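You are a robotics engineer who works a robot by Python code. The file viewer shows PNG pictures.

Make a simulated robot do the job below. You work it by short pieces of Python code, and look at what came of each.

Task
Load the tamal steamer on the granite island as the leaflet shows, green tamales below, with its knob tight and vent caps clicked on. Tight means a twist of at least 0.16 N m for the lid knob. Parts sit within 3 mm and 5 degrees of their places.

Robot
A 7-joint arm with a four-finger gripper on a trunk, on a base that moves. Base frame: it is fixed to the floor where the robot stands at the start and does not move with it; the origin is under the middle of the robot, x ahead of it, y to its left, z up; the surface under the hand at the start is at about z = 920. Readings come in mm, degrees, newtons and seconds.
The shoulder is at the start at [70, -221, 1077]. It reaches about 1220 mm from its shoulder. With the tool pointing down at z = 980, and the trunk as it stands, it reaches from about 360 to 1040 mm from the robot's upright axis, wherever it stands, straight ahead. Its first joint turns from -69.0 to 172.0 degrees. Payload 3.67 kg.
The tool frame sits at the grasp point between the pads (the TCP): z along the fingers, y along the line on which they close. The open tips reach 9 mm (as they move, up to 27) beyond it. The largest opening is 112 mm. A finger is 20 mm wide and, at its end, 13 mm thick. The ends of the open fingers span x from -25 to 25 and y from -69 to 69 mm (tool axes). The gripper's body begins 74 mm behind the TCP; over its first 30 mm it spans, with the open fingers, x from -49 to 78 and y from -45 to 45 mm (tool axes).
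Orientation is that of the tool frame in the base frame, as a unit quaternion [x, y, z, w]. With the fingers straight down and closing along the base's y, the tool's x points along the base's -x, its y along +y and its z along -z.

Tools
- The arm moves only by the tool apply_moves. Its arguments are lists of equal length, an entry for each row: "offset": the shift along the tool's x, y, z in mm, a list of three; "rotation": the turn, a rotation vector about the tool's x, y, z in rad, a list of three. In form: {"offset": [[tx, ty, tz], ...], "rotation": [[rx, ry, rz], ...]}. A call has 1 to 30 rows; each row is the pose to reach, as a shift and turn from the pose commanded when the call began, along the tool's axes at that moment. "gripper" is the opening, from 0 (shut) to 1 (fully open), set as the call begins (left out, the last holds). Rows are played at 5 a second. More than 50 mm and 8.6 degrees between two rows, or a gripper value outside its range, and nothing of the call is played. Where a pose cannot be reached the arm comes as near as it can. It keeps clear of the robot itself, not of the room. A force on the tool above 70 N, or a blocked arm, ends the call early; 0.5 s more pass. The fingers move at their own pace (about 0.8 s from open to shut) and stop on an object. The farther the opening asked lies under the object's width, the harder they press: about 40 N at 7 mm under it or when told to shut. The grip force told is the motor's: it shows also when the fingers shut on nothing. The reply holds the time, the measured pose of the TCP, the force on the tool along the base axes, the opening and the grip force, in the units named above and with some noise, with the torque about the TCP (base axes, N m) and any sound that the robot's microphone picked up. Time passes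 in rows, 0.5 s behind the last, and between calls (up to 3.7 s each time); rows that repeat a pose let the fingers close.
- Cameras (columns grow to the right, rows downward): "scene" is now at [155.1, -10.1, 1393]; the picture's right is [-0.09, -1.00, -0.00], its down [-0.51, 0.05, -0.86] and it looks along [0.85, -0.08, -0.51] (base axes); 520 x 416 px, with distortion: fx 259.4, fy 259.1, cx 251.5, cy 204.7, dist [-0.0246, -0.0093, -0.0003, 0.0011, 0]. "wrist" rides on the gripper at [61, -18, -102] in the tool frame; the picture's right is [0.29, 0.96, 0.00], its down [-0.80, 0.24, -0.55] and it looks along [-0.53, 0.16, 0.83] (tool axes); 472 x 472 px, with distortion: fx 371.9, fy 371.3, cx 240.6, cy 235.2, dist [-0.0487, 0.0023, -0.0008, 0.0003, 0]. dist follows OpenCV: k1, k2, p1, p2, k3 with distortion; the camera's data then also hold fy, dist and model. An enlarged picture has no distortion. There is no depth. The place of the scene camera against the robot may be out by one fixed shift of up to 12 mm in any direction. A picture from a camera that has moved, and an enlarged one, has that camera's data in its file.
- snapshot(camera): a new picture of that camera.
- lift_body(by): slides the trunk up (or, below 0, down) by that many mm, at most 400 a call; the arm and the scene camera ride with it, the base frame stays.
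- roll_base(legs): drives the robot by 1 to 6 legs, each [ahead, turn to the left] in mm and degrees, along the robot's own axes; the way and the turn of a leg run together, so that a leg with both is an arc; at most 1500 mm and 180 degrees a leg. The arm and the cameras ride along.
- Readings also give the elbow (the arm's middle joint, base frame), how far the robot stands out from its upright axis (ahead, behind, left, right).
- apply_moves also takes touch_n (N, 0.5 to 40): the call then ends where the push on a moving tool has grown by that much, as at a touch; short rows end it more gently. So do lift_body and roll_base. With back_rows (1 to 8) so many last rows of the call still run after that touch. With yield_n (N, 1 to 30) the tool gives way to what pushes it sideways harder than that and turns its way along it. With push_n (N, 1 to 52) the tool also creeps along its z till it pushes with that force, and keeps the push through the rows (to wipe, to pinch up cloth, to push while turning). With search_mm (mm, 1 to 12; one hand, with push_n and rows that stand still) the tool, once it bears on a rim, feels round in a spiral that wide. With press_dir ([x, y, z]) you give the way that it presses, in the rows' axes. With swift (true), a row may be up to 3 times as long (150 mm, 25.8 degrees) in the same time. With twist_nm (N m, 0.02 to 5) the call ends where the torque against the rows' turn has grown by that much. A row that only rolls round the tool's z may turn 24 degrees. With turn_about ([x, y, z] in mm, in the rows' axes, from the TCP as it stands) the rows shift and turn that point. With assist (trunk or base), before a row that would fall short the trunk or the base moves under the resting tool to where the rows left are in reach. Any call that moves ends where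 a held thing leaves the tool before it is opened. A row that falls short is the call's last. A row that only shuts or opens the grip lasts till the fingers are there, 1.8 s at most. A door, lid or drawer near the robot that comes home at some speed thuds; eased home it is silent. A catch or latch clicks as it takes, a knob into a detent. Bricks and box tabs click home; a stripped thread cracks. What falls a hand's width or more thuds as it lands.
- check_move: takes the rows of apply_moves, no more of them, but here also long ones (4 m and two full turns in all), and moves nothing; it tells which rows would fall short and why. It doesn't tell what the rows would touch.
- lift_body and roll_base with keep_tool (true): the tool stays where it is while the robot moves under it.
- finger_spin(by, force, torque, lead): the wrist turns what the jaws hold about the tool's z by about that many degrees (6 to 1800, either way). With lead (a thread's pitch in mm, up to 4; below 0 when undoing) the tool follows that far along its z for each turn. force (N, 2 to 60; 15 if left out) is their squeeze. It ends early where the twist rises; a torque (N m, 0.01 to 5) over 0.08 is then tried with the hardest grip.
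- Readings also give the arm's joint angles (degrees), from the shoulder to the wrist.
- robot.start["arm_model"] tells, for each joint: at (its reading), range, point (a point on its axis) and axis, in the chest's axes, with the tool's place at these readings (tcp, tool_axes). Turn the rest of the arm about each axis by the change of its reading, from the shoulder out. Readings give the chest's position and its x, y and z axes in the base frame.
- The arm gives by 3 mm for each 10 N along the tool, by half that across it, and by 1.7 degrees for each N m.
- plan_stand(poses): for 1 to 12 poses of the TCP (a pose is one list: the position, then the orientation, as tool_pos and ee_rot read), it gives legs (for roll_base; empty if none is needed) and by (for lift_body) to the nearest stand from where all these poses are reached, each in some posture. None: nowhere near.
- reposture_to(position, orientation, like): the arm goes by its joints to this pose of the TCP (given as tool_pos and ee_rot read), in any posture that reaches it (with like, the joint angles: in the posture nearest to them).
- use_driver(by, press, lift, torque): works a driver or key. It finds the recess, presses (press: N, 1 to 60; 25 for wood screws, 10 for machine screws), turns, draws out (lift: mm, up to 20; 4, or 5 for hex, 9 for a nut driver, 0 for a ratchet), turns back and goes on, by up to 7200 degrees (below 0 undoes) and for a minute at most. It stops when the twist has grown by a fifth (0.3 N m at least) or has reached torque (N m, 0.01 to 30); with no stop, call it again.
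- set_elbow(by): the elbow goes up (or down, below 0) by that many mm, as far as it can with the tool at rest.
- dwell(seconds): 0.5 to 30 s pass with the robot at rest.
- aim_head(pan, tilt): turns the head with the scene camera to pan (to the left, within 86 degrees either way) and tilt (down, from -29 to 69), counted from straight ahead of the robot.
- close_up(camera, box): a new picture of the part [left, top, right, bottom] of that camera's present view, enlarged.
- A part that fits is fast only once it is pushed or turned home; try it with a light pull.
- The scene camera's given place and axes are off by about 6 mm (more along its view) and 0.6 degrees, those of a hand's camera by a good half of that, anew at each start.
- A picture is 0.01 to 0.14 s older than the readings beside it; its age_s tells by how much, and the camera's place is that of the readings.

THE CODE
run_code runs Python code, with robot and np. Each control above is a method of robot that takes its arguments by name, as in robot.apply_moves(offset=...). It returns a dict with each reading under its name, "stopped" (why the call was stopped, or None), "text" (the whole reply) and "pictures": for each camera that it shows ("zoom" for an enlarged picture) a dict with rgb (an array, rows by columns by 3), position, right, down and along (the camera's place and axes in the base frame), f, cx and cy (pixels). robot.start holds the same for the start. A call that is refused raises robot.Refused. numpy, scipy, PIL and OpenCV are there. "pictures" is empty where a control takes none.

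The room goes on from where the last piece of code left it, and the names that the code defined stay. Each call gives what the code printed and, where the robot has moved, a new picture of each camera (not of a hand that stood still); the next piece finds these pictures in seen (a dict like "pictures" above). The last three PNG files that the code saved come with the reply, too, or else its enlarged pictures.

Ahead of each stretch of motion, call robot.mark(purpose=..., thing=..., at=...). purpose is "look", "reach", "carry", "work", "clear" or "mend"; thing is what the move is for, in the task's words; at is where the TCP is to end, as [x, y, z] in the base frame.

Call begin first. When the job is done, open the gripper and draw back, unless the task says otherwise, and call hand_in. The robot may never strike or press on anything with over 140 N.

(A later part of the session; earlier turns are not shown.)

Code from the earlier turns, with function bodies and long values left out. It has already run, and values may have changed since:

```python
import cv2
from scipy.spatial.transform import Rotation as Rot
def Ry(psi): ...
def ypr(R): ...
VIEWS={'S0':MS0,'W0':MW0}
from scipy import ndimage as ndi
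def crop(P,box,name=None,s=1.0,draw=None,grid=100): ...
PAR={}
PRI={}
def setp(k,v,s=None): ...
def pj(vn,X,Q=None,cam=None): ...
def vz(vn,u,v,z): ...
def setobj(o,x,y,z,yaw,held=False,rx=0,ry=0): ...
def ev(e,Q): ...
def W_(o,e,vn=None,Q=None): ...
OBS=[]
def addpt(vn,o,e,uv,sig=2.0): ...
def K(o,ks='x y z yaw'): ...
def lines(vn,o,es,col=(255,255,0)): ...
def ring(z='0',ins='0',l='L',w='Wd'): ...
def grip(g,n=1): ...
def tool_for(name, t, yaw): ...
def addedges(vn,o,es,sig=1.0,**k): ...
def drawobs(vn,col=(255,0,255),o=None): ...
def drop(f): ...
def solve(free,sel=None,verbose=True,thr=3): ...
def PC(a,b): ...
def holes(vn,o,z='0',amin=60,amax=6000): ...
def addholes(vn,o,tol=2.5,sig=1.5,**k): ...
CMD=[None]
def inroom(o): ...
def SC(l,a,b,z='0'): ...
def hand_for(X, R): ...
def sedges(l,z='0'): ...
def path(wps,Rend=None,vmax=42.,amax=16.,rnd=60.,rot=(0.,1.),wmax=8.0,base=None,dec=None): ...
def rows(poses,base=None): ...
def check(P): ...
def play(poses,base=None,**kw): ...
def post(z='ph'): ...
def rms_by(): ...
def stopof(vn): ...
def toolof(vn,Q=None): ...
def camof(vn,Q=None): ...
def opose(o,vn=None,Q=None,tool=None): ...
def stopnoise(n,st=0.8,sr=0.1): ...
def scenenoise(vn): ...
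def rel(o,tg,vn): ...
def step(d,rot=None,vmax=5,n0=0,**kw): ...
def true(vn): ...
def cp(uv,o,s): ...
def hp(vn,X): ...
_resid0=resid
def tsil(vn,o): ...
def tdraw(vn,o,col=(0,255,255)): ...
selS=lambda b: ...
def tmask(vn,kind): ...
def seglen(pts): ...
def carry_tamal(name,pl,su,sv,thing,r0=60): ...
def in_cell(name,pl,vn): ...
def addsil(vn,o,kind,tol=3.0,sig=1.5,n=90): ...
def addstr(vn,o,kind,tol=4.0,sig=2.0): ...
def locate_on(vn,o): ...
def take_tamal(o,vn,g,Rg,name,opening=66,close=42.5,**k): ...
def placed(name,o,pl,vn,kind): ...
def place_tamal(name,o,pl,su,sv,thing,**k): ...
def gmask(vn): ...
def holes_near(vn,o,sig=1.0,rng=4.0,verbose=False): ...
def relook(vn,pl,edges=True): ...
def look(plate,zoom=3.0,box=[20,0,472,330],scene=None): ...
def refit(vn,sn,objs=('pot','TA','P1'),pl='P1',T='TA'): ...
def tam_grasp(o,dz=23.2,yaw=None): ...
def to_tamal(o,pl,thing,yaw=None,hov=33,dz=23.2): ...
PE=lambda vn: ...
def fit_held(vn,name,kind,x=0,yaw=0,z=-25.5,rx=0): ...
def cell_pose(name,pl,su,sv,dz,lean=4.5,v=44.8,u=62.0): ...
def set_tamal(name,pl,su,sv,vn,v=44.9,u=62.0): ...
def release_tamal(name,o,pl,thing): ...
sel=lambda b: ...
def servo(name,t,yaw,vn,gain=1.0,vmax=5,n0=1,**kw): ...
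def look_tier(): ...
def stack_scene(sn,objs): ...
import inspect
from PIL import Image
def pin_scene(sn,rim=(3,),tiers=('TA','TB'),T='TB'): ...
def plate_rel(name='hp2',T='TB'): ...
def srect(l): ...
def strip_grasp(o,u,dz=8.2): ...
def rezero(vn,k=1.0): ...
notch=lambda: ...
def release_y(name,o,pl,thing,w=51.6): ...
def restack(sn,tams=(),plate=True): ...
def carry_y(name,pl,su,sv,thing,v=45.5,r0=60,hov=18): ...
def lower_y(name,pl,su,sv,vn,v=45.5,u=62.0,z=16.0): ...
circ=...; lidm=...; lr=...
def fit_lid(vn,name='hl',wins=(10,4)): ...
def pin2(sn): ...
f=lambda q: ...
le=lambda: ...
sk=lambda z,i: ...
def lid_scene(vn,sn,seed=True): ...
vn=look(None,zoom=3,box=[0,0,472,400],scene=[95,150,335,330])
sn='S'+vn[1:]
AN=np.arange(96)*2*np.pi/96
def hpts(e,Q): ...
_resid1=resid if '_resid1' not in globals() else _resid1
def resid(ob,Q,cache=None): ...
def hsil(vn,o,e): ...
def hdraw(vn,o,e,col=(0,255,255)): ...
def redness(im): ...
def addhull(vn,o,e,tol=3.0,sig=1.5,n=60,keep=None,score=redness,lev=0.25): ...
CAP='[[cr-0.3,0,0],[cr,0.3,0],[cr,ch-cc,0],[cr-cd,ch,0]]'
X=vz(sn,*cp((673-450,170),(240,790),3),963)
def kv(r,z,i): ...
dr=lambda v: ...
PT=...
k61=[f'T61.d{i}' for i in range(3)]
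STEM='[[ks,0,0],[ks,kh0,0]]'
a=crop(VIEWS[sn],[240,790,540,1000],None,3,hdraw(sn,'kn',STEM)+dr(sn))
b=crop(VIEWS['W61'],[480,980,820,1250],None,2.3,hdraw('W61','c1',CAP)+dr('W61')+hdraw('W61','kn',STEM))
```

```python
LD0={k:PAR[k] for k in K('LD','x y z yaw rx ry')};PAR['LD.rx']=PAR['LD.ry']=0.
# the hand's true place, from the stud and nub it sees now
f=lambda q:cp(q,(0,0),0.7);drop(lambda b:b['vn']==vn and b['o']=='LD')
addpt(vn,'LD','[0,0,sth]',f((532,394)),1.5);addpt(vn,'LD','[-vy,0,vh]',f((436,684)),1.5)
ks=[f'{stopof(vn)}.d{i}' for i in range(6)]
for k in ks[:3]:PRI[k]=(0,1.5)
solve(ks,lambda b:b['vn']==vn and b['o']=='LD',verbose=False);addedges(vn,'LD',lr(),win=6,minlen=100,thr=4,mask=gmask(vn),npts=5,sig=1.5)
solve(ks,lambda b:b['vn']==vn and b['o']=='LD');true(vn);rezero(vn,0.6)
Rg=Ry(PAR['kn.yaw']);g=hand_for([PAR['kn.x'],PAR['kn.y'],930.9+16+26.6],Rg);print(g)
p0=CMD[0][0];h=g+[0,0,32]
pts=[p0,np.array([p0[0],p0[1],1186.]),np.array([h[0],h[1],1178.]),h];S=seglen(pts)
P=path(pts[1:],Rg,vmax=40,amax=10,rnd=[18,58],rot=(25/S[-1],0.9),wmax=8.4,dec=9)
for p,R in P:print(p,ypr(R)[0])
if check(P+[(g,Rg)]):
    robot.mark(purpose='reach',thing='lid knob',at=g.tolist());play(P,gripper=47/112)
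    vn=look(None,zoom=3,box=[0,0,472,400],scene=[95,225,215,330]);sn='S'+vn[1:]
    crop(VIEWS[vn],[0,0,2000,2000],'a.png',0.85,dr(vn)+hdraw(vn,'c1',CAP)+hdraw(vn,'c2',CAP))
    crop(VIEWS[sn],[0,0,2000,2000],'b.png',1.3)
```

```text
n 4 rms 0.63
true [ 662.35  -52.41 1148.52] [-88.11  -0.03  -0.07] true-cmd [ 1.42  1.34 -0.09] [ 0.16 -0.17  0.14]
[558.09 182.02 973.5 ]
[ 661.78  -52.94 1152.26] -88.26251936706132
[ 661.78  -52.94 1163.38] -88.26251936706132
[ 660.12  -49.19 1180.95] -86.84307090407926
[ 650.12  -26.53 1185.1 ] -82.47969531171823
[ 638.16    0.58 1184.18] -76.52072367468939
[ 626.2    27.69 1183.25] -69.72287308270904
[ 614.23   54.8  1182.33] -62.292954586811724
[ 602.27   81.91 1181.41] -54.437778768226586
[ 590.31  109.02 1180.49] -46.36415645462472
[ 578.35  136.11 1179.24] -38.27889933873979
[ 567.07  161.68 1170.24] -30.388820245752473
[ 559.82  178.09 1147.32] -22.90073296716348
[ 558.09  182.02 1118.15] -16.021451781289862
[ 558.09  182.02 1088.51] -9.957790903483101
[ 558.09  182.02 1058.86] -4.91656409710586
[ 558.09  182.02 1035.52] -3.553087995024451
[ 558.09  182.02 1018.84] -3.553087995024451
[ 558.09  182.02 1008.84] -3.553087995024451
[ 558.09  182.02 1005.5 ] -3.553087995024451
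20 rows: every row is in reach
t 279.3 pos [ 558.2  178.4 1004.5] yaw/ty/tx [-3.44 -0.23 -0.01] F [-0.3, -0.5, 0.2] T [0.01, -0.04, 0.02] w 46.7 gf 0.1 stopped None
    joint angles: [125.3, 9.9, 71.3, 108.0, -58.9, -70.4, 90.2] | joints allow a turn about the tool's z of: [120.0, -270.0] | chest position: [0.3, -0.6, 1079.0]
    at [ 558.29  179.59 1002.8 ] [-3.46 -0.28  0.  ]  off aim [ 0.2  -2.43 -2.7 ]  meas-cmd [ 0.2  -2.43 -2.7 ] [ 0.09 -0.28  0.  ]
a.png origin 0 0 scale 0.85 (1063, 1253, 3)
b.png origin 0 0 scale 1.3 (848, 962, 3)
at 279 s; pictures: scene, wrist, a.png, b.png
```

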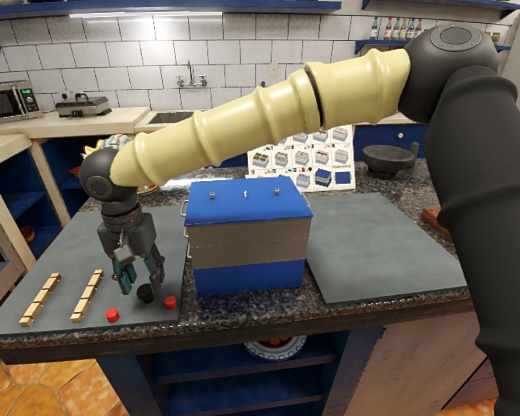

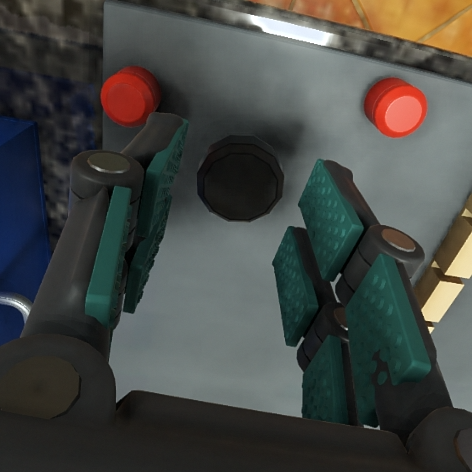

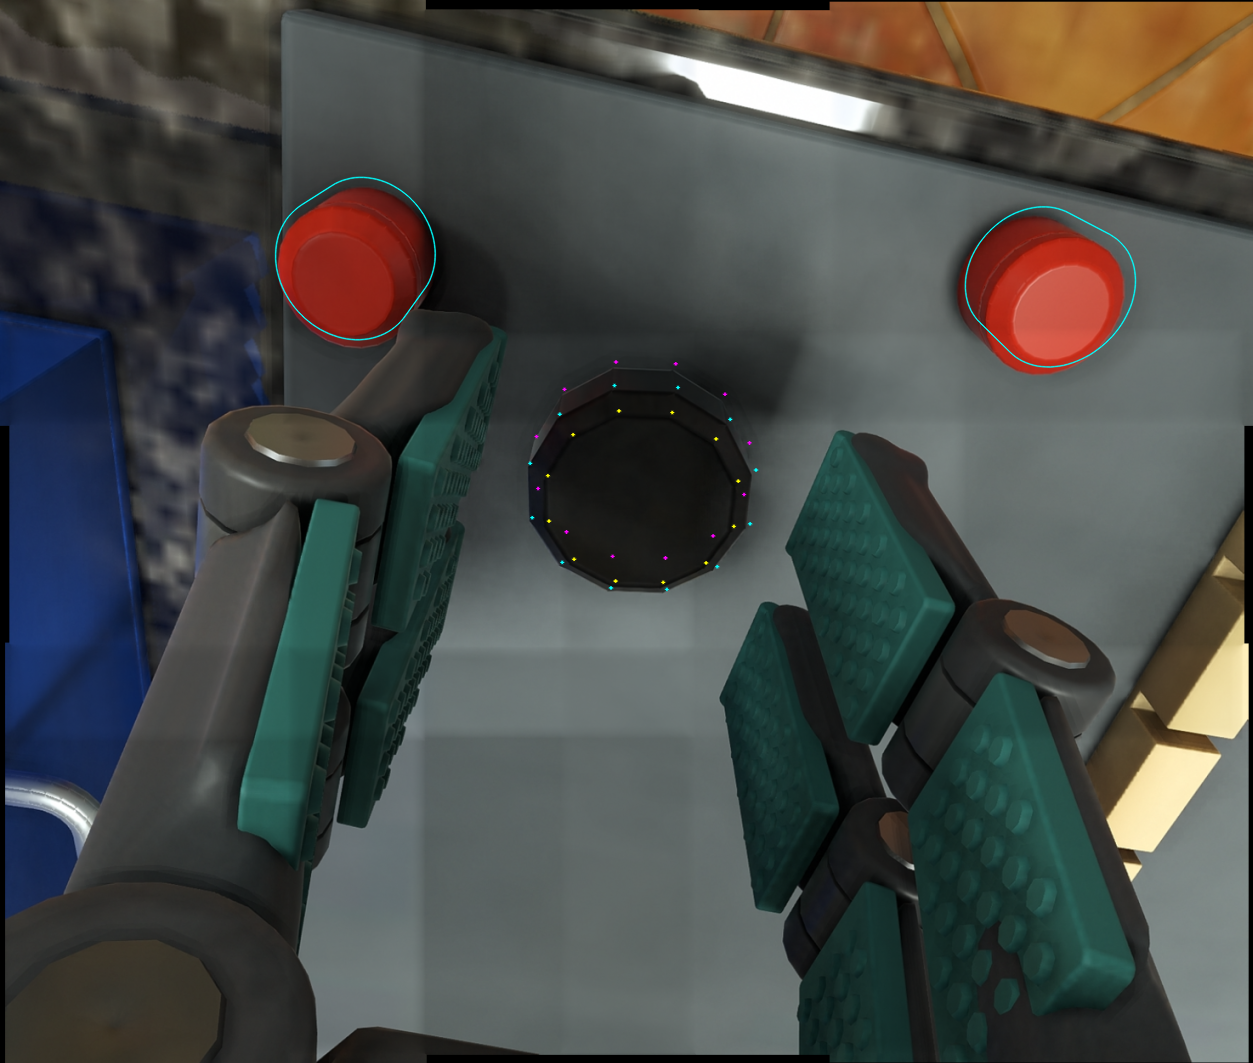

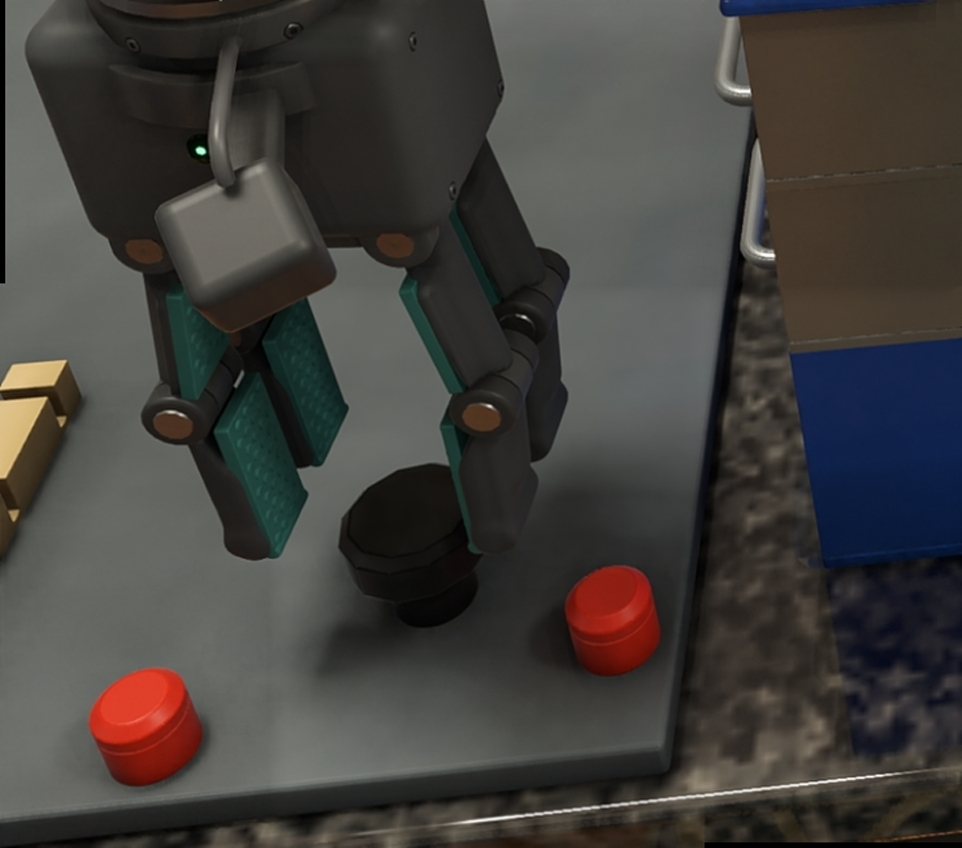

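```python
def hpts(e,Q):
    out=[]
    for r,z,n in np.array(ev(e,Q)):
        A_=AN if n==0 else np.arange(n)*2*np.pi/n;out.append(np.c_[r*np.cos(A_),r*np.sin(A_),z+0*A_])
    return np.concatenate(out)
HEAD='[[kR,kh0,12],[kR,kh1,12],[kr,kH,12]]'
def dark(pr):
    m=pr.mean(1);return (m[-4:].mean()*0.85-m)/30
ks=[f'{stopof(vn)}.d{i}' for i in range(6)]
for k in ks[:3]:PRI[k]=(0,2)
for tol in(3,1.5,0.8):
    n=[addhull(vn,o,CAP,tol=tol,sig=2) for o in('c1','c2')]+[addhull(vn,'kn',HEAD,tol=tol,sig=2,score=dark,lev=0,n=72)]
    solve(ks,lambda b:b['vn']==vn,verbose=tol<1,thr=99);print(n)
print([round(PAR[k],2) for k in ks]);pt,Rt=true(vn);print(g-pt)
for b in OBS:
    if b['vn']==vn:print(b['o'],resid(b,PAR).mean().round(2),resid(b,PAR).std().round(2))
crop(VIEWS[vn],[280,150,1400,750],'a.png',1.2,hdraw(vn,'kn',HEAD)+hdraw(vn,'c1',CAP)+hdraw(vn,'c2',CAP)+drawobs(vn))
```

```text
[59, 60, 42]
[59, 60, 64]

n 3 rms 3.82
[58, 60, 54]
[-1.93, 0.15, 1.75, -0.01, -0.01, 0.0]
true [ 556.36  179.74 1004.55] [-3.46 -0.29 -0.01] true-cmd [-1.73 -2.28 -0.95] [ 0.1  -0.29 -0.01]
[  1.73   2.28 -31.05]
c1 -0.15 0.97
c2 -0.24 0.38
kn 0.32 1.02
a.png origin 280 150 scale 1.2 (720, 1344, 3)
at 279 s; pictures: a.png
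```

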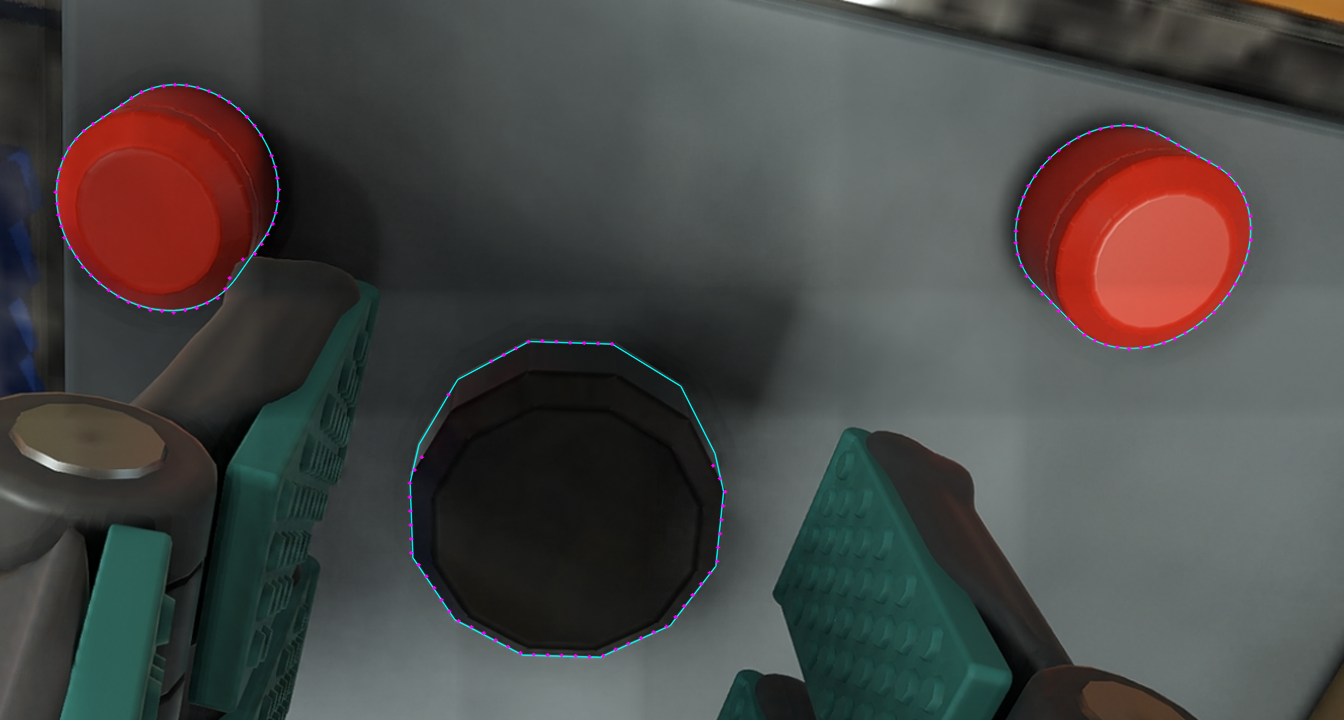

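```python
def locate_tray(vn,objs):
    ks=[f'{stopof(vn)}.d{i}' for i in range(6)]
    for k in ks[:3]:PRI[k]=(0,2)
    for tol in(3.5,1.5,0.8):
        n=[addhull(vn,o,CAP,tol=tol,sig=2) if o!='kn' else addhull(vn,'kn',HEAD,tol=tol,sig=2,score=dark,lev=0,n=72) for o in objs]
        solve(ks,lambda b:b['vn']==vn,verbose=False)
    print(n,[round(PAR[k],2) for k in ks],[(b['o'],resid(b,PAR).std().round(2)) for b in OBS if b['vn']==vn]);return true(vn)
d=g-pt;p0=CMD[0][0]
play(path([p0+d*[1,1,0.45],p0+d],Rot.from_euler('zyx',[-0.05,0.2,0],degrees=True)*CMD[0][1],vmax=10,amax=5,rnd=5))
vn=look(None,zoom=3,box=[0,0,472,400]);pt,Rt=locate_tray(vn,['c1','c2','kn']);print(g-pt)
crop(VIEWS[vn],[0,0,2000,2000],'a.png',0.85,hdraw(vn,'kn',HEAD)+hdraw(vn,'c1',CAP)+hdraw(vn,'c2',CAP)+drawobs(vn))
```

```text
t 280.8 pos [559.2 182.6 974. ] yaw/ty/tx [-3.44 -0.23 -0.01] F [0.0, 0.5, -0.2] T [0.02, 0.04, -0.03] w 46.7 gf 0.0 stopped None
    joint angles: [123.8, 9.0, 69.7, 108.5, -60.8, -68.2, 91.1] | joints allow a turn about the tool's z of: [120.0, -270.0] | chest position: [0.2, -0.3, 1078.5]
    at [559.6  182.39 972.62] [-3.48 -0.22 -0.09]  off aim [-0.23 -1.91 -1.83]  meas-cmd [-0.23 -1.91 -1.83] [ 0.12 -0.42 -0.09]
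[58, 60, 41] [-2.3, 0.59, 1.75, 0.01, -0.06, 0.01] [('c1', np.float64(0.54)), ('c2', np.float64(0.38)), ('kn', np.float64(1.52))]
true [557.3  182.98 974.37] [-3.47 -0.28 -0.08] true-cmd [-2.53 -1.32 -0.09] [ 0.13 -0.48 -0.08]
[ 0.79 -0.96 -0.87]
a.png origin 0 0 scale 0.85 (1063, 1253, 3)
at 281 s; pictures: scene, wrist, a.png
```

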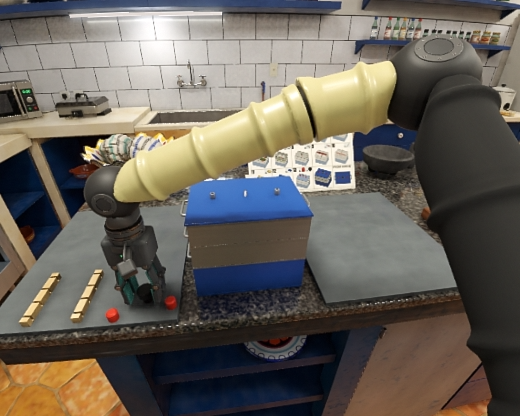

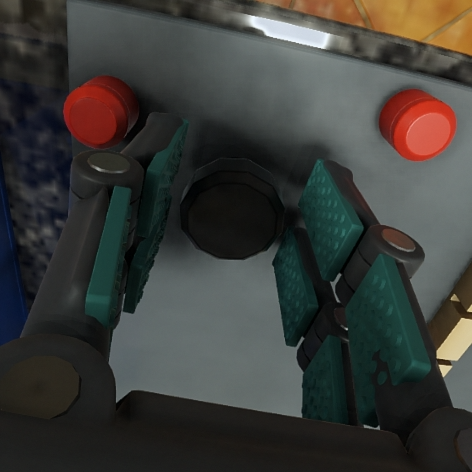

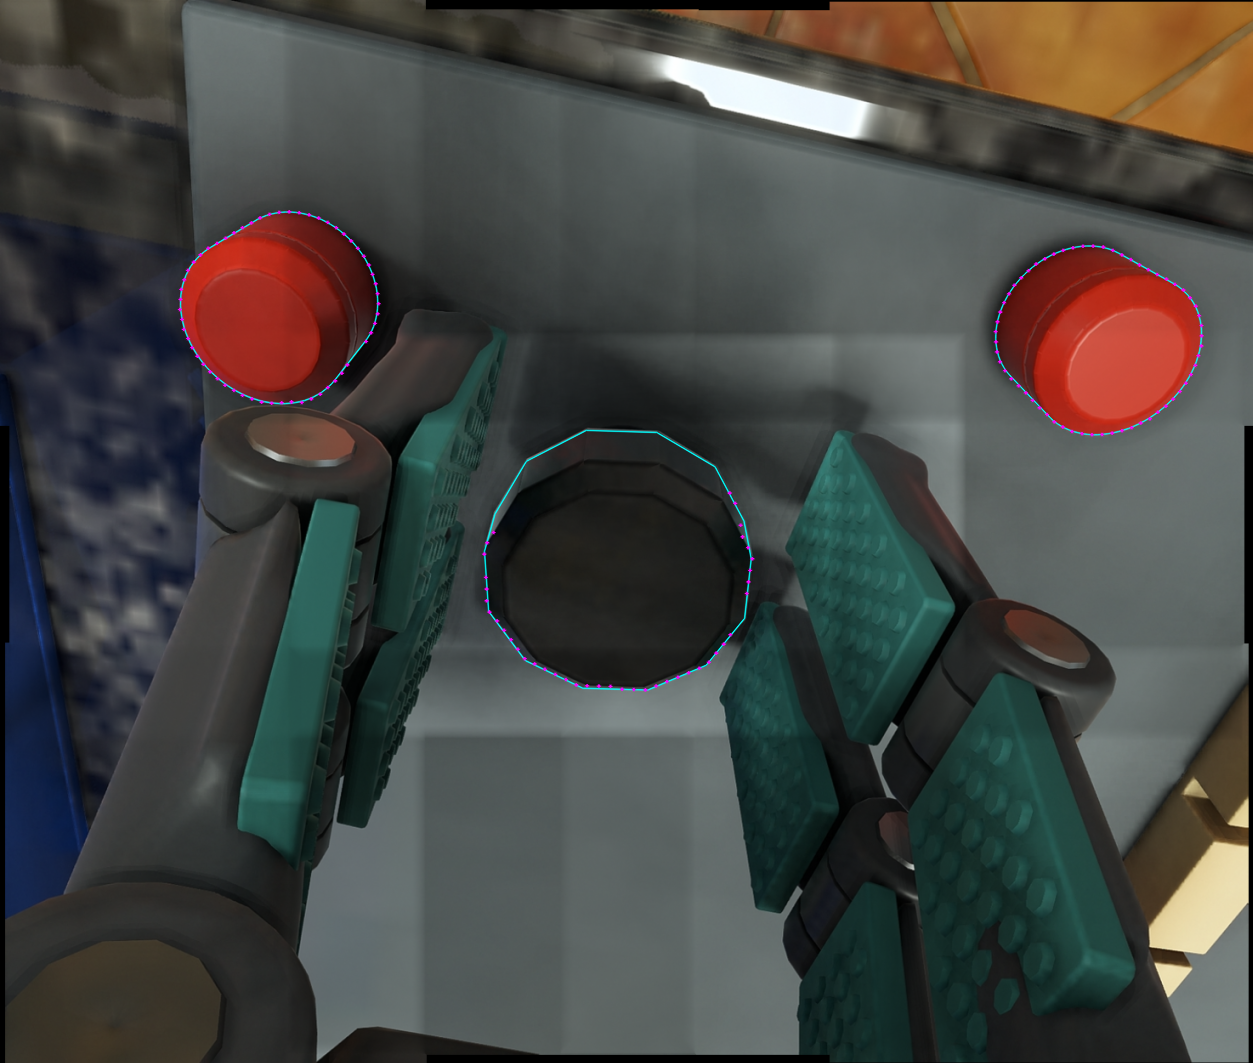

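```python
step([0.8,-0.9,-0.5],n0=1)
r=grip(28/112)
vn=look(None,zoom=3,box=[0,0,472,400],scene=[95,225,215,330]);sn='S'+vn[1:]
pt,Rt=locate_tray(vn,['c1','c2'])
p,M,_=toolof(vn);t=M.T@(opose('kn')[0]-p);print(t)
setobj('hk',PAR['hand.x'],PAR['hand.y'],t[2],0,True)
for k,s in dict(x=1,y=1,z=0.3,yaw=3,rx=0.3,ry=0.3).items():PRI['hk.'+k]=(PAR['hk.'+k],s)
im=VIEWS[vn]['rgb'];gam=np.clip((im/255.)**0.55*300,0,255).astype(np.uint8)
def bright(vn,box,name,s,draw=None,gm=0.55,k=320):
    P=dict(VIEWS[vn]);P['rgb']=np.clip((P['rgb']/255.)**gm*k,0,255).astype(np.uint8);return crop(P,box,name,s,draw)
kd=lambda v,o:[(pj(v,W_(o,kv(r,z,i),v).reshape(1,3))[0],c) for r,z,c in(('kr','kH',(255,255,0)),('kR','kh1',(0,255,255)),('kR','kh0',(255,0,255))) for i in range(12)]
bright(vn,[500,420,980,900],'a.png',2.5,kd(vn,'hk'))
```

```text
t 281.3 pos [560.3 180.1 973.8] yaw/ty/tx [-3.44 -0.23  0.11] F [1.2, 0.3, 0.0] T [-0.01, 0.02, 0.0] w 46.7 gf 0.0 stopped None
    joint angles: [123.9, 9.1, 69.6, 108.6, -60.9, -68.1, 91.1] | joints allow a turn about the tool's z of: [120.0, -270.0] | chest position: [0.2, -0.6, 1078.5]
    at [559.77 180.05 973.67] [-3.4  -0.33  0.06]  off aim [-0.86 -3.35 -0.28]  meas-cmd [-0.86 -3.35 -0.28] [ 0.2  -0.53  0.06]
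t 282.3 pos [560.5 180.6 973.9] yaw/ty/tx [-3.44  0.11  0.12] F [-0.2, -0.3, 1.3] T [-0.03, 0.04, -0.05] w 36.6 gf 39.8 stopped None
    mean force: [-0.11, -0.21, 0.31] | joint angles: [123.3, 9.2, 70.0, 108.4, -61.0, -68.6, 91.1] | joints allow a turn about the tool's z of: [120.0, -270.0] | chest position: [1.1, 0.0, 1078.7]
[60, 60] [-2.29, -0.5, 0.47, 0.02, 0.03, -0.05] [('c1', np.float64(0.39)), ('c2', np.float64(0.36))]
true [558.04 181.77 973.82] [-3.44  0.1   0.14] true-cmd [-2.59 -1.63 -0.14] [ 0.16 -0.1   0.14]
[  0.6    1.03 -42.92]
a.png origin 500 420 scale 2.5 (1200, 1200, 3)
at 282 s; pictures: scene, wrist, a.png
```

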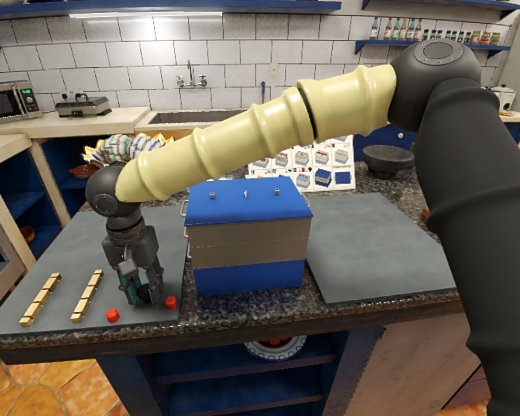

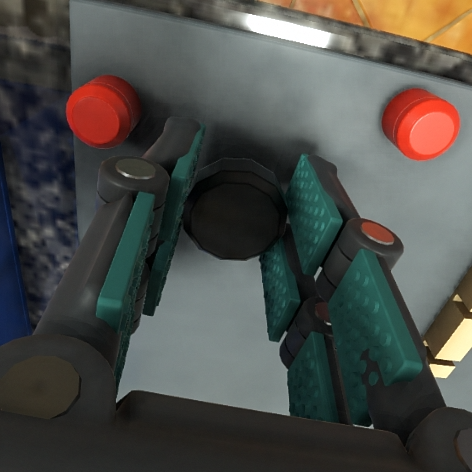

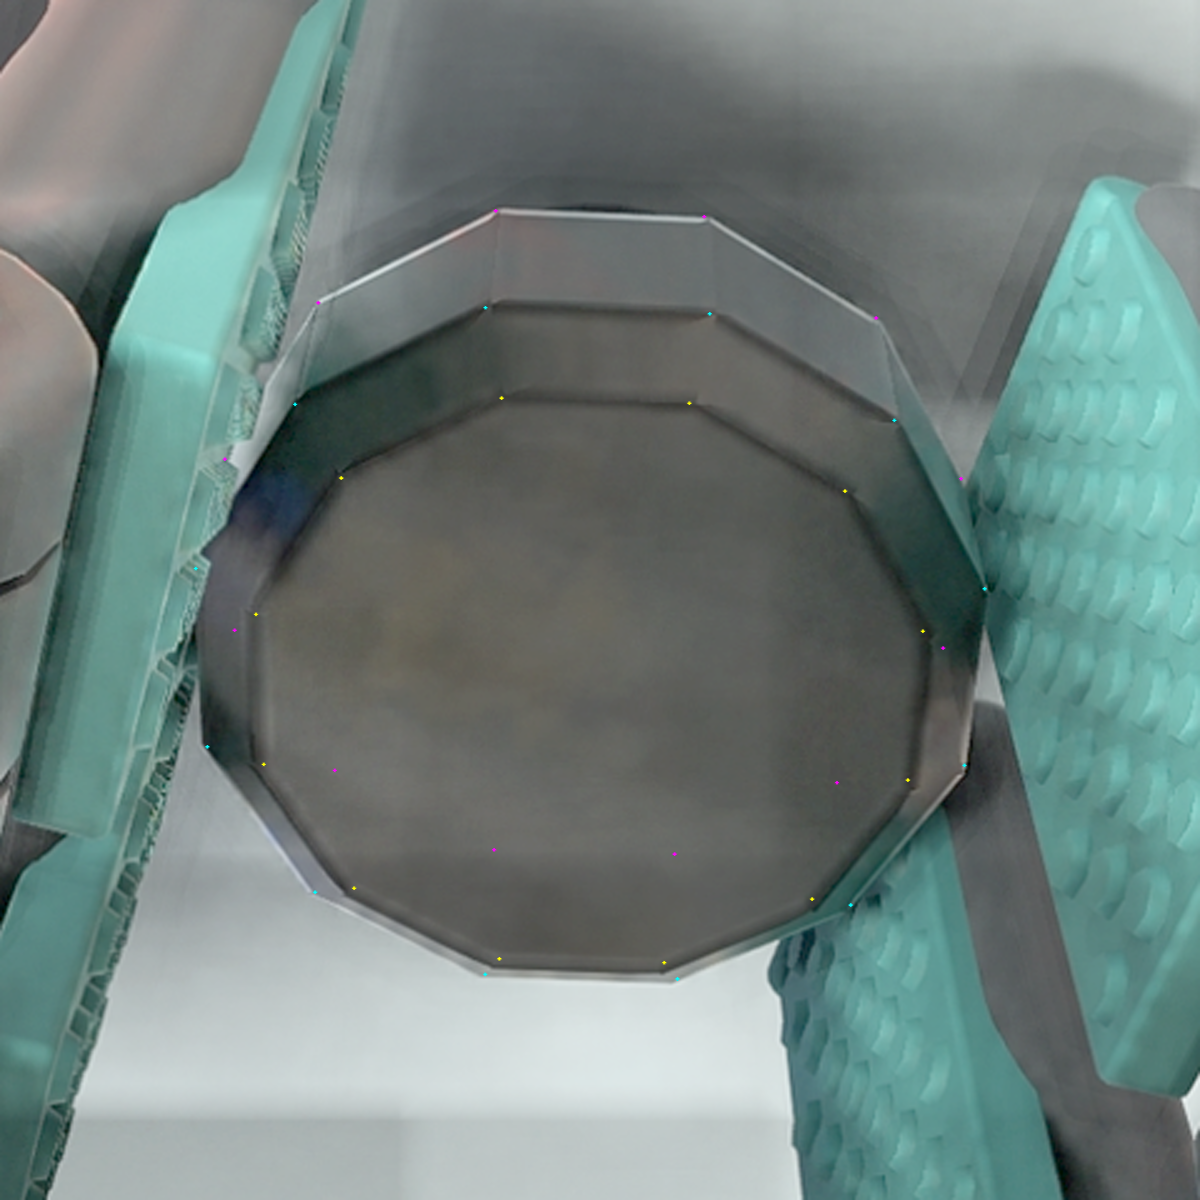

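```python
rezero(vn,0.6)
zs=PAR['LD.z']+PAR['sth']
pT,RT=tool_for('hk',[PAR['LD.x'],PAR['LD.y'],zs+6],90.0);print(pT,ypr(RT))
p0=CMD[0][0]
pts=[p0,np.array([p0[0],p0[1],1200.]),np.array([pT[0],pT[1],1196.]),pT];S=seglen(pts)
P=path(pts[1:],RT,vmax=36,amax=10,rnd=[65,12],rot=(85/S[-1],0.97),wmax=8.5,dec=6)
for p,R in P:print(p,ypr(R)[0])
if check(P):
    robot.mark(purpose='carry',thing='lid knob',at=(pT-[0,0,9]).tolist());play(P)
    vn=look(None,zoom=3,box=[0,0,472,400],scene=[165,150,335,300]);sn='S'+vn[1:]
    crop(VIEWS[vn],[0,0,2000,2000],'a.png',0.8,lines(vn,'LD',lidm())+kd(vn,'hk'))
    crop(VIEWS[sn],[300,0,700,400],'b.png',2.5,lines(sn,'LD',circ('0',3,'sth'))+hdraw(sn,'hk',STEM))
```

```text
[ 662.29  -38.64 1182.6 ] [90.  0. -0.]
[559.07 182.42 977.54] -3.6030879950244183
[559.07 182.42 988.54] -3.6030879950244183
[ 559.07  182.42 1006.87] -3.6030879950244183
[ 559.07  182.42 1032.53] -3.6030879950244183
[ 559.07  182.42 1058.93] -2.780723117486685
[ 559.07  182.42 1085.33] 2.1098288676208714
[ 559.07  182.42 1111.73] 7.991348974134619
[ 559.11  182.35 1138.13] 14.68826349933196
[ 560.9   178.5  1164.07] 22.02499940337883
[ 567.03  165.39 1185.76] 29.82598470990684
[ 577.03  143.96 1196.86] 37.91564871129162
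[ 588.14  120.17 1198.87] 46.11842189142984
[ 599.31   96.26 1198.44] 54.25873557204456
[ 610.47   72.34 1198.01] 62.16102139009206
[ 621.64   48.42 1197.58] 69.64971077288318
[ 632.81   24.51 1197.14] 76.54923456505212
[ 643.05    2.58 1196.75] 82.20628344339501
[ 651.42  -15.35 1196.42] 86.26232725802318
[ 657.93  -29.3  1196.11] 89.00962827227076
[ 661.87  -37.74 1191.24] 90.0
[ 662.29  -38.64 1184.8 ] 90.0
[ 662.29  -38.64 1182.6 ] 90.0
22 rows: every row is in reach
t 287.8 pos [ 664.3  -39.5 1181.1] yaw/ty/tx [90.16 -0.32 -0.16] F [0.5, 0.1, -0.9] T [0.01, 0.0, -0.01] w 36.6 gf 39.2 stopped None
    joint angles: [119.7, 32.2, 88.8, 99.8, -62.9, -99.9, -20.5] | joints allow a turn about the tool's z of: [250.0, -150.0] | chest position: [-0.1, 0.1, 1077.6]
    at [ 664.87  -38.12 1180.87] [90.14 -0.34 -0.21]  off aim [ 2.58  0.52 -1.72]  meas-cmd [ 2.58  0.52 -1.72] [ 0.14 -0.34 -0.21]
a.png origin 0 0 scale 0.8 (1001, 1179, 3)
b.png origin 300 0 scale 2.5 (1000, 1000, 3)
at 288 s; pictures: scene, wrist, a.png, b.png
```

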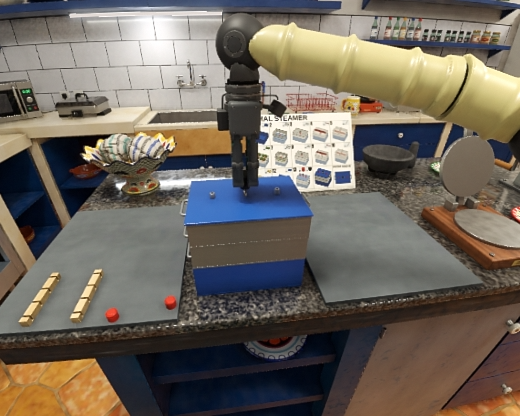

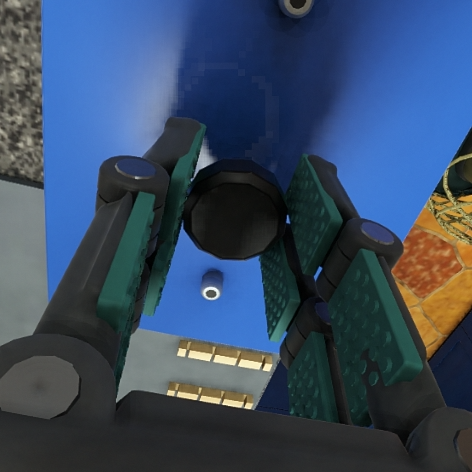

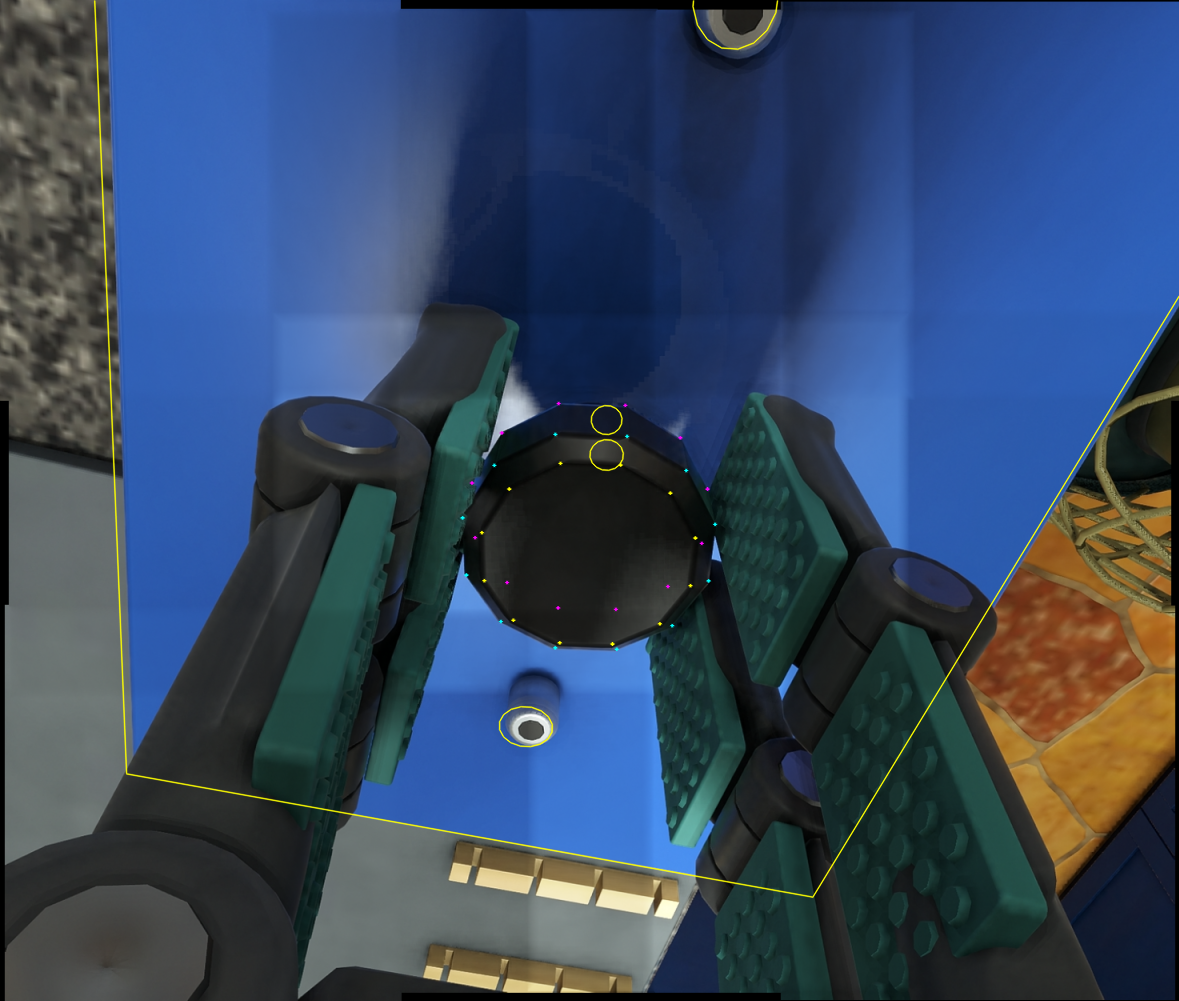

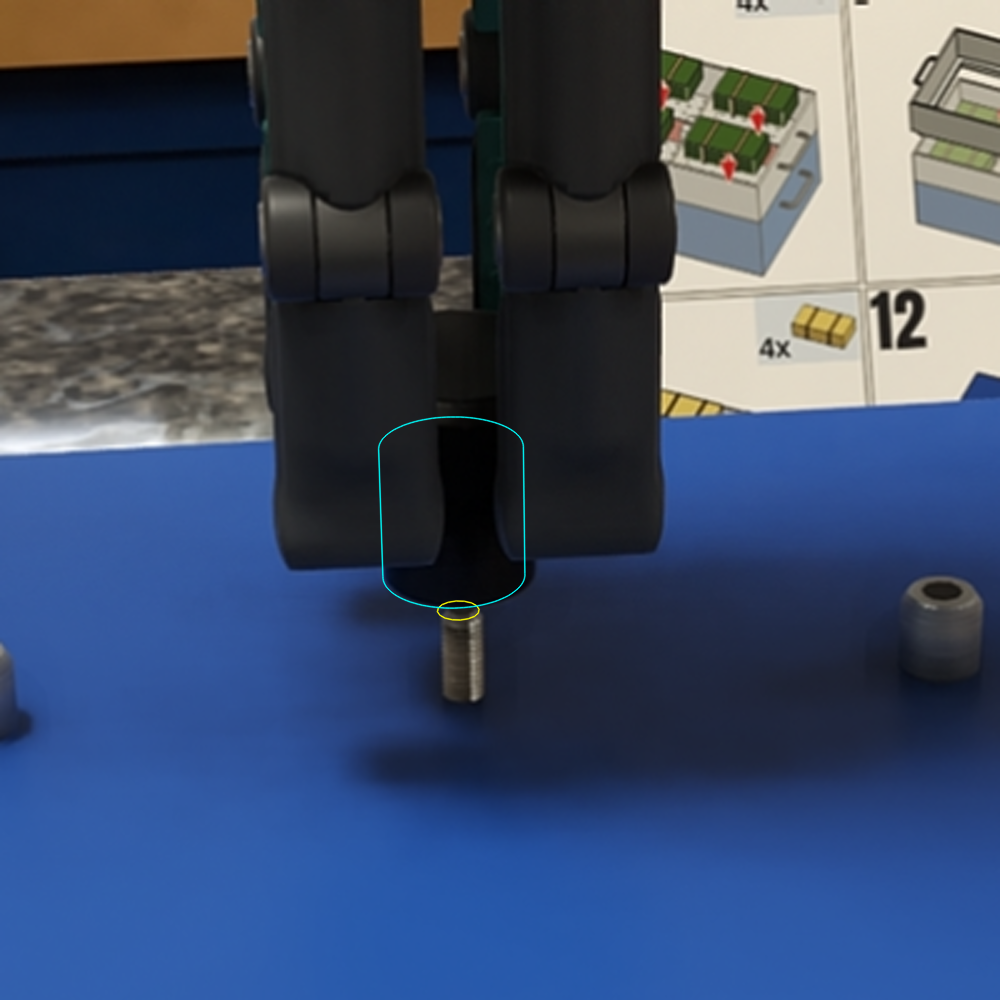

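```python
def addnub(vn,su,rng=4.0,sig=1.0):
    e=f'[{su}*vy,0,vh]';drop(lambda b:b['vn']==vn and b['o']=='LD' and b['e']==e);P=VIEWS[vn]
    c=W_('LD',e,vn).reshape(3);c0,Rc=camof(vn)
    if (c-c0)@Rc[:,2]<30:return None
    q=pj(vn,np.array([c,c+[1,0,0],c+[0,1,0]]));A=np.stack([q[1]-q[0],q[2]-q[0]],1);u=q[0];H,Wi=P['rgb'].shape[:2];pm=np.linalg.norm(A[:,0])
    if not(4*pm+12<u[0]<Wi-4*pm-12 and 4*pm+12<u[1]<H-4*pm-12):return None
    g_=np.log(P['rgb'][...,:2].astype(np.float32).mean(2)+8);s_=0.1;r0=4.0;kk=np.arange(-r0,r0+.01,s_);a,b=np.meshgrid(kk,kk);rr=np.hypot(a,b)
    T=(1/(1+np.exp(-(rr-2.95)/0.1))).astype(np.float32);mk=(rr<=r0).astype(np.float32)
    k2=np.arange(-r0-rng,r0+rng+.01,s_);a,b=np.meshgrid(k2,k2)
    s=cv2.remap(g_,(u[0]+A[0,0]*a+A[0,1]*b).astype(np.float32),(u[1]+A[1,0]*a+A[1,1]*b).astype(np.float32),cv2.INTER_LINEAR)
    m=np.nan_to_num(cv2.matchTemplate(s,T,cv2.TM_CCOEFF_NORMED,mask=mk));y,x=np.unravel_index(m.argmax(),m.shape)
    if m[y,x]<0.8:return None
    addpt(vn,'LD',e,u+A@(np.array([x,y])*s_-rng),sig);return round(float(m[y,x]),2)
def locate_lid(vn,nubs=(1,-1)):
    ks=[f'{stopof(vn)}.d{i}' for i in range(6)];drop(lambda b:b['vn']==vn and b['o']=='LD')
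    for k in ks[:3]:PRI[k]=(0,1.5)
    sel=lambda b:b['vn']==vn and b['o']=='LD'
    n=[addnub(vn,s) for s in nubs]
    if any(n):solve(ks,sel,verbose=False)
    for win in(10,4):
        addedges(vn,'LD',ring('-0.6','0.2','LL','LW'),win=win,minlen=120,thr=4,mask=gmask(vn),npts=4,sig=2);solve(ks,sel,verbose=False)
    print('nubs',n,[round(PAR[k],2) for k in ks],[np.abs(resid(b,PAR)).max().round(1) for b in OBS if sel(b)]);return true(vn)
locate_lid(vn)
def over(name,e,vn):
    t,R=opose(name,vn);d=t-W_('LD',e,vn).reshape(3);print(name,'bottom minus',e,d,'tilt',Rot.from_matrix(R).as_euler('zyx',degrees=True)[1:],np.degrees(np.arccos(R[2,2])).round(2));return d
d=over('hk','[0,0,sth]',vn)
# scene camera pinned on the lid itself
def pin_lid(sn):
    kss=[f'{sn}.d{i}' for i in range(6)];drop(lambda b:b['vn']==sn)
    for k in kss[:3]:PRI[k]=(0,1.5)
    print([addnub(sn,s,sig=0.7) for s in(1,-1)])
    solve(kss,lambda b:b['vn']==sn,verbose=False);addedges(sn,'LD',le(),win=3,minlen=100,tr=(0.05,0.95));solve(kss,lambda b:b['vn']==sn)
pin_lid(sn);PAR['ks']=10.9
crop(VIEWS[vn],[0,0,2000,2000],'a.png',0.7,lines(vn,'LD',lidm())+drawobs(vn))
bright(sn,[420,190,560,300],'b.png',8,lines(sn,'LD',circ('0',3,'sth')+circ('0',3,'0'))+hdraw(sn,'hk',STEM))
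```

```text
nubs [0.97, None] [1.35, -0.31, -0.35, -0.02, -0.03, -0.0] [np.float64(0.3), np.float64(0.7), np.float64(0.6), np.float64(0.2)]
true [ 666.22  -38.44 1180.52] [90.14 -0.37 -0.22] true-cmd [ 3.93  0.2  -2.08] [ 0.14 -0.37 -0.22]
hk bottom minus [0,0,sth] [4.21 0.03 3.92] tilt [-0.37 -0.22] 0.43
[0.98, 0.97]

n 6 rms 0.58
a.png origin 0 0 scale 0.7 (876, 1032, 3)
b.png origin 420 190 scale 8 (880, 1120, 3)
at 288 s; pictures: a.png, b.png
```

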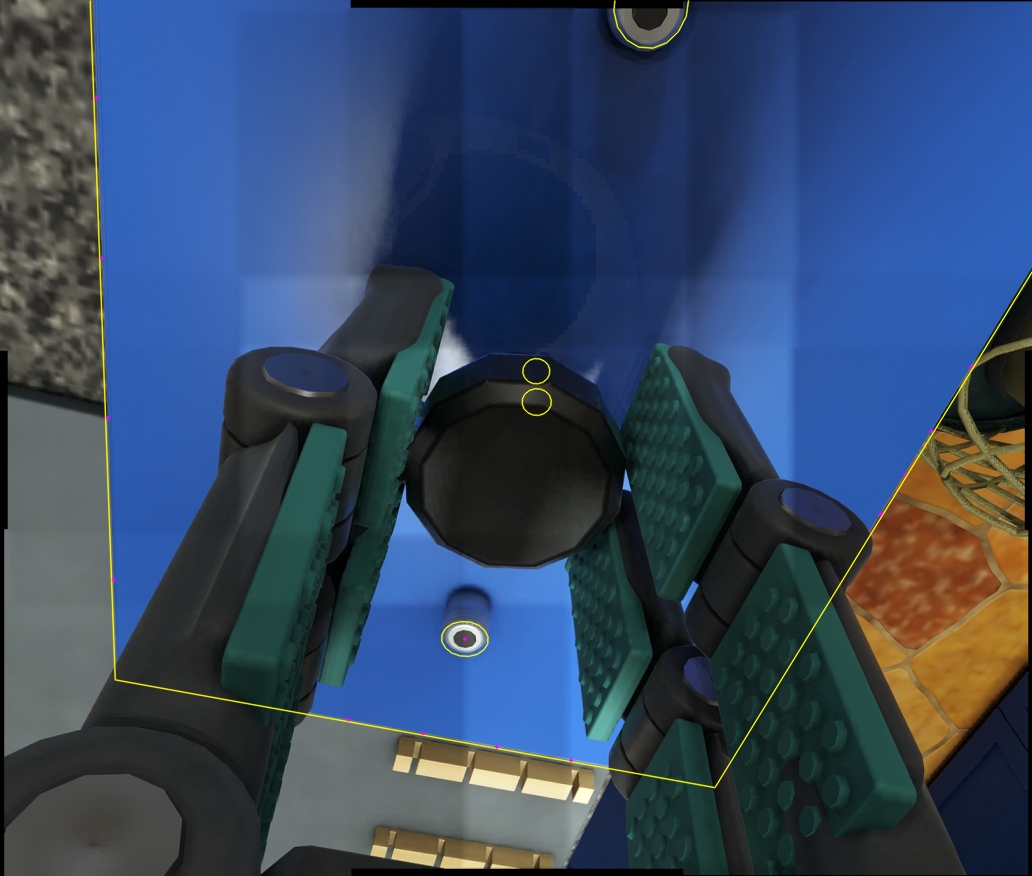

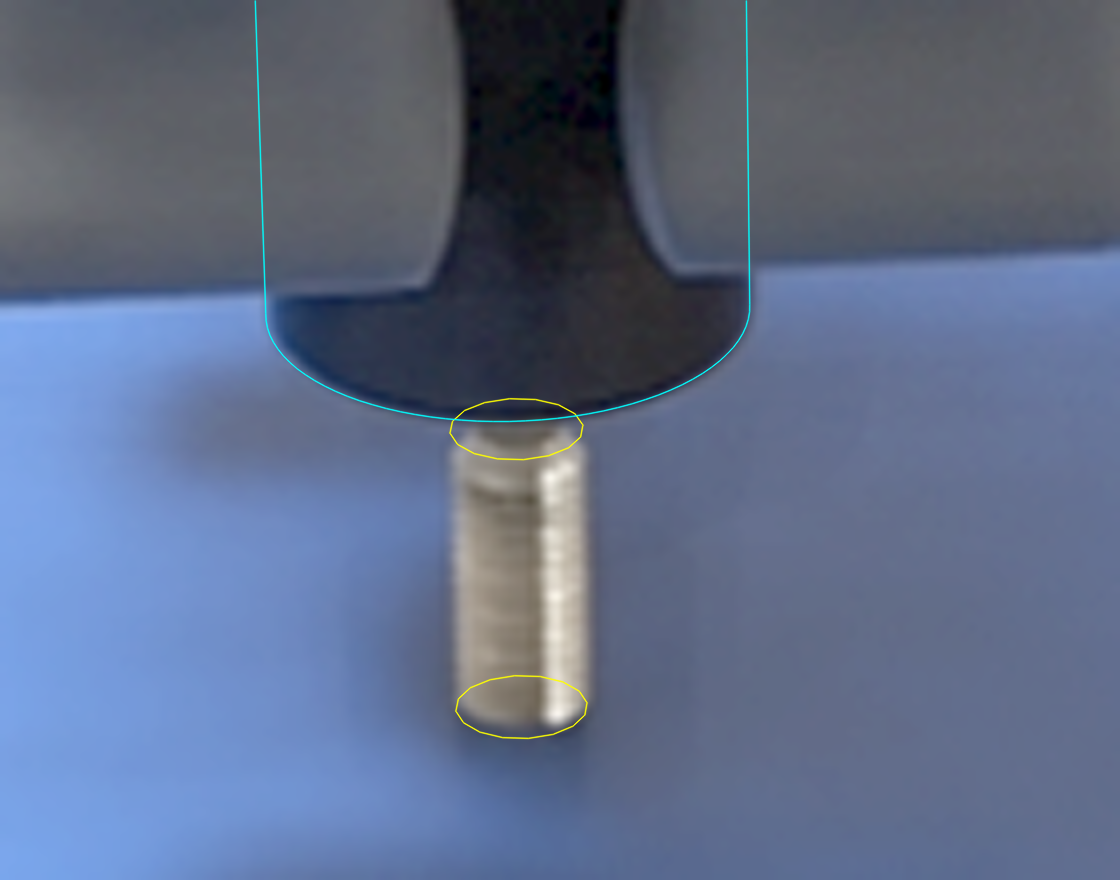

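```python
step([-4.1,0,-1.5],rot=[0,0.35,0.2],n0=1)
vn=look(None,zoom=3,box=[0,0,472,400],scene=[165,150,335,300]);sn='S'+vn[1:]
locate_lid(vn);d=over('hk','[0,0,sth]',vn);pin_lid(sn)
bright(sn,[420,190,560,300],'b.png',8,lines(sn,'LD',circ('0',3,'sth')+circ('0',3,'0'))+hdraw(sn,'hk',STEM))
# thread pitch from the stripes on the stud
for v,az in(('W95',90),('W89',90),('W90',90),('W69',180),(sn,180)):
    o='LD' if v in('W95',sn) else 'lid';c0,_=camof(v);c=W_(o,'[0,0,0]',v).reshape(3);dv=(c0-c)[:2];dv/=np.linalg.norm(dv)
    zz=np.arange(1.5,11.5,0.05);pr=0
    for a in np.radians([-30,-15,0,15,30]):
        e=np.array([dv[0]*np.cos(a)-dv[1]*np.sin(a),dv[0]*np.sin(a)+dv[1]*np.cos(a)])*3
        q=pj(v,c+np.c_[e[0]+0*zz,e[1]+0*zz,zz]).astype(np.float32);s=cv2.remap(VIEWS[v]['rgb'].astype(np.float32).mean(2),q[None,:,0],q[None,:,1],cv2.INTER_CUBIC)[0]
        s=(s-ndi.gaussian_filter1d(s,20))*np.hanning(len(s));pr=pr+np.abs(np.fft.rfft(s,4000))**2
    fr=np.fft.rfftfreq(4000,0.05);m=(fr>0.45)&(fr<2);print(v,'pitch',(1/fr[m][pr[m].argmax()]).round(2))
```

```text
t 288.4 pos [ 659.8  -40.5 1180.1] yaw/ty/tx [90.16  0.16  0.49] F [-0.2, -0.8, -1.1] T [0.0, 0.01, 0.04] w 36.6 gf 38.7 stopped None
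    joint angles: [119.6, 32.6, 88.9, 100.4, -62.3, -99.5, -20.2] | joints allow a turn about the tool's z of: [250.0, -150.0] | chest position: [-0.0, 0.1, 1077.7]
    at [ 660.72  -39.62 1179.03] [90.17  0.11  0.46]  off aim [ 2.53 -0.98 -2.07]  meas-cmd [ 2.53 -0.98 -2.07] [ 0.17 -0.24  0.26]
nubs [0.98, None] [1.24, 0.29, -0.61, -0.02, -0.03, 0.01] [np.float64(0.6), np.float64(0.9), np.float64(0.5), np.float64(0.3)]
true [ 661.96  -39.33 1178.41] [90.18  0.07  0.44] true-cmd [ 3.77 -0.69 -2.68] [ 0.18 -0.28  0.24]
hk bottom minus [0,0,sth] [-0.39 -0.37  1.82] tilt [0.07 0.44] 0.44
[0.98, 0.97]

n 6 rms 0.57
b.png origin 420 190 scale 8 (880, 1120, 3)
W95 pitch 1.01
W89 pitch 1.53
W90 pitch 1.02
W69 pitch 2.13
S100 pitch 2.2
at 288 s; pictures: scene, wrist, b.png
```

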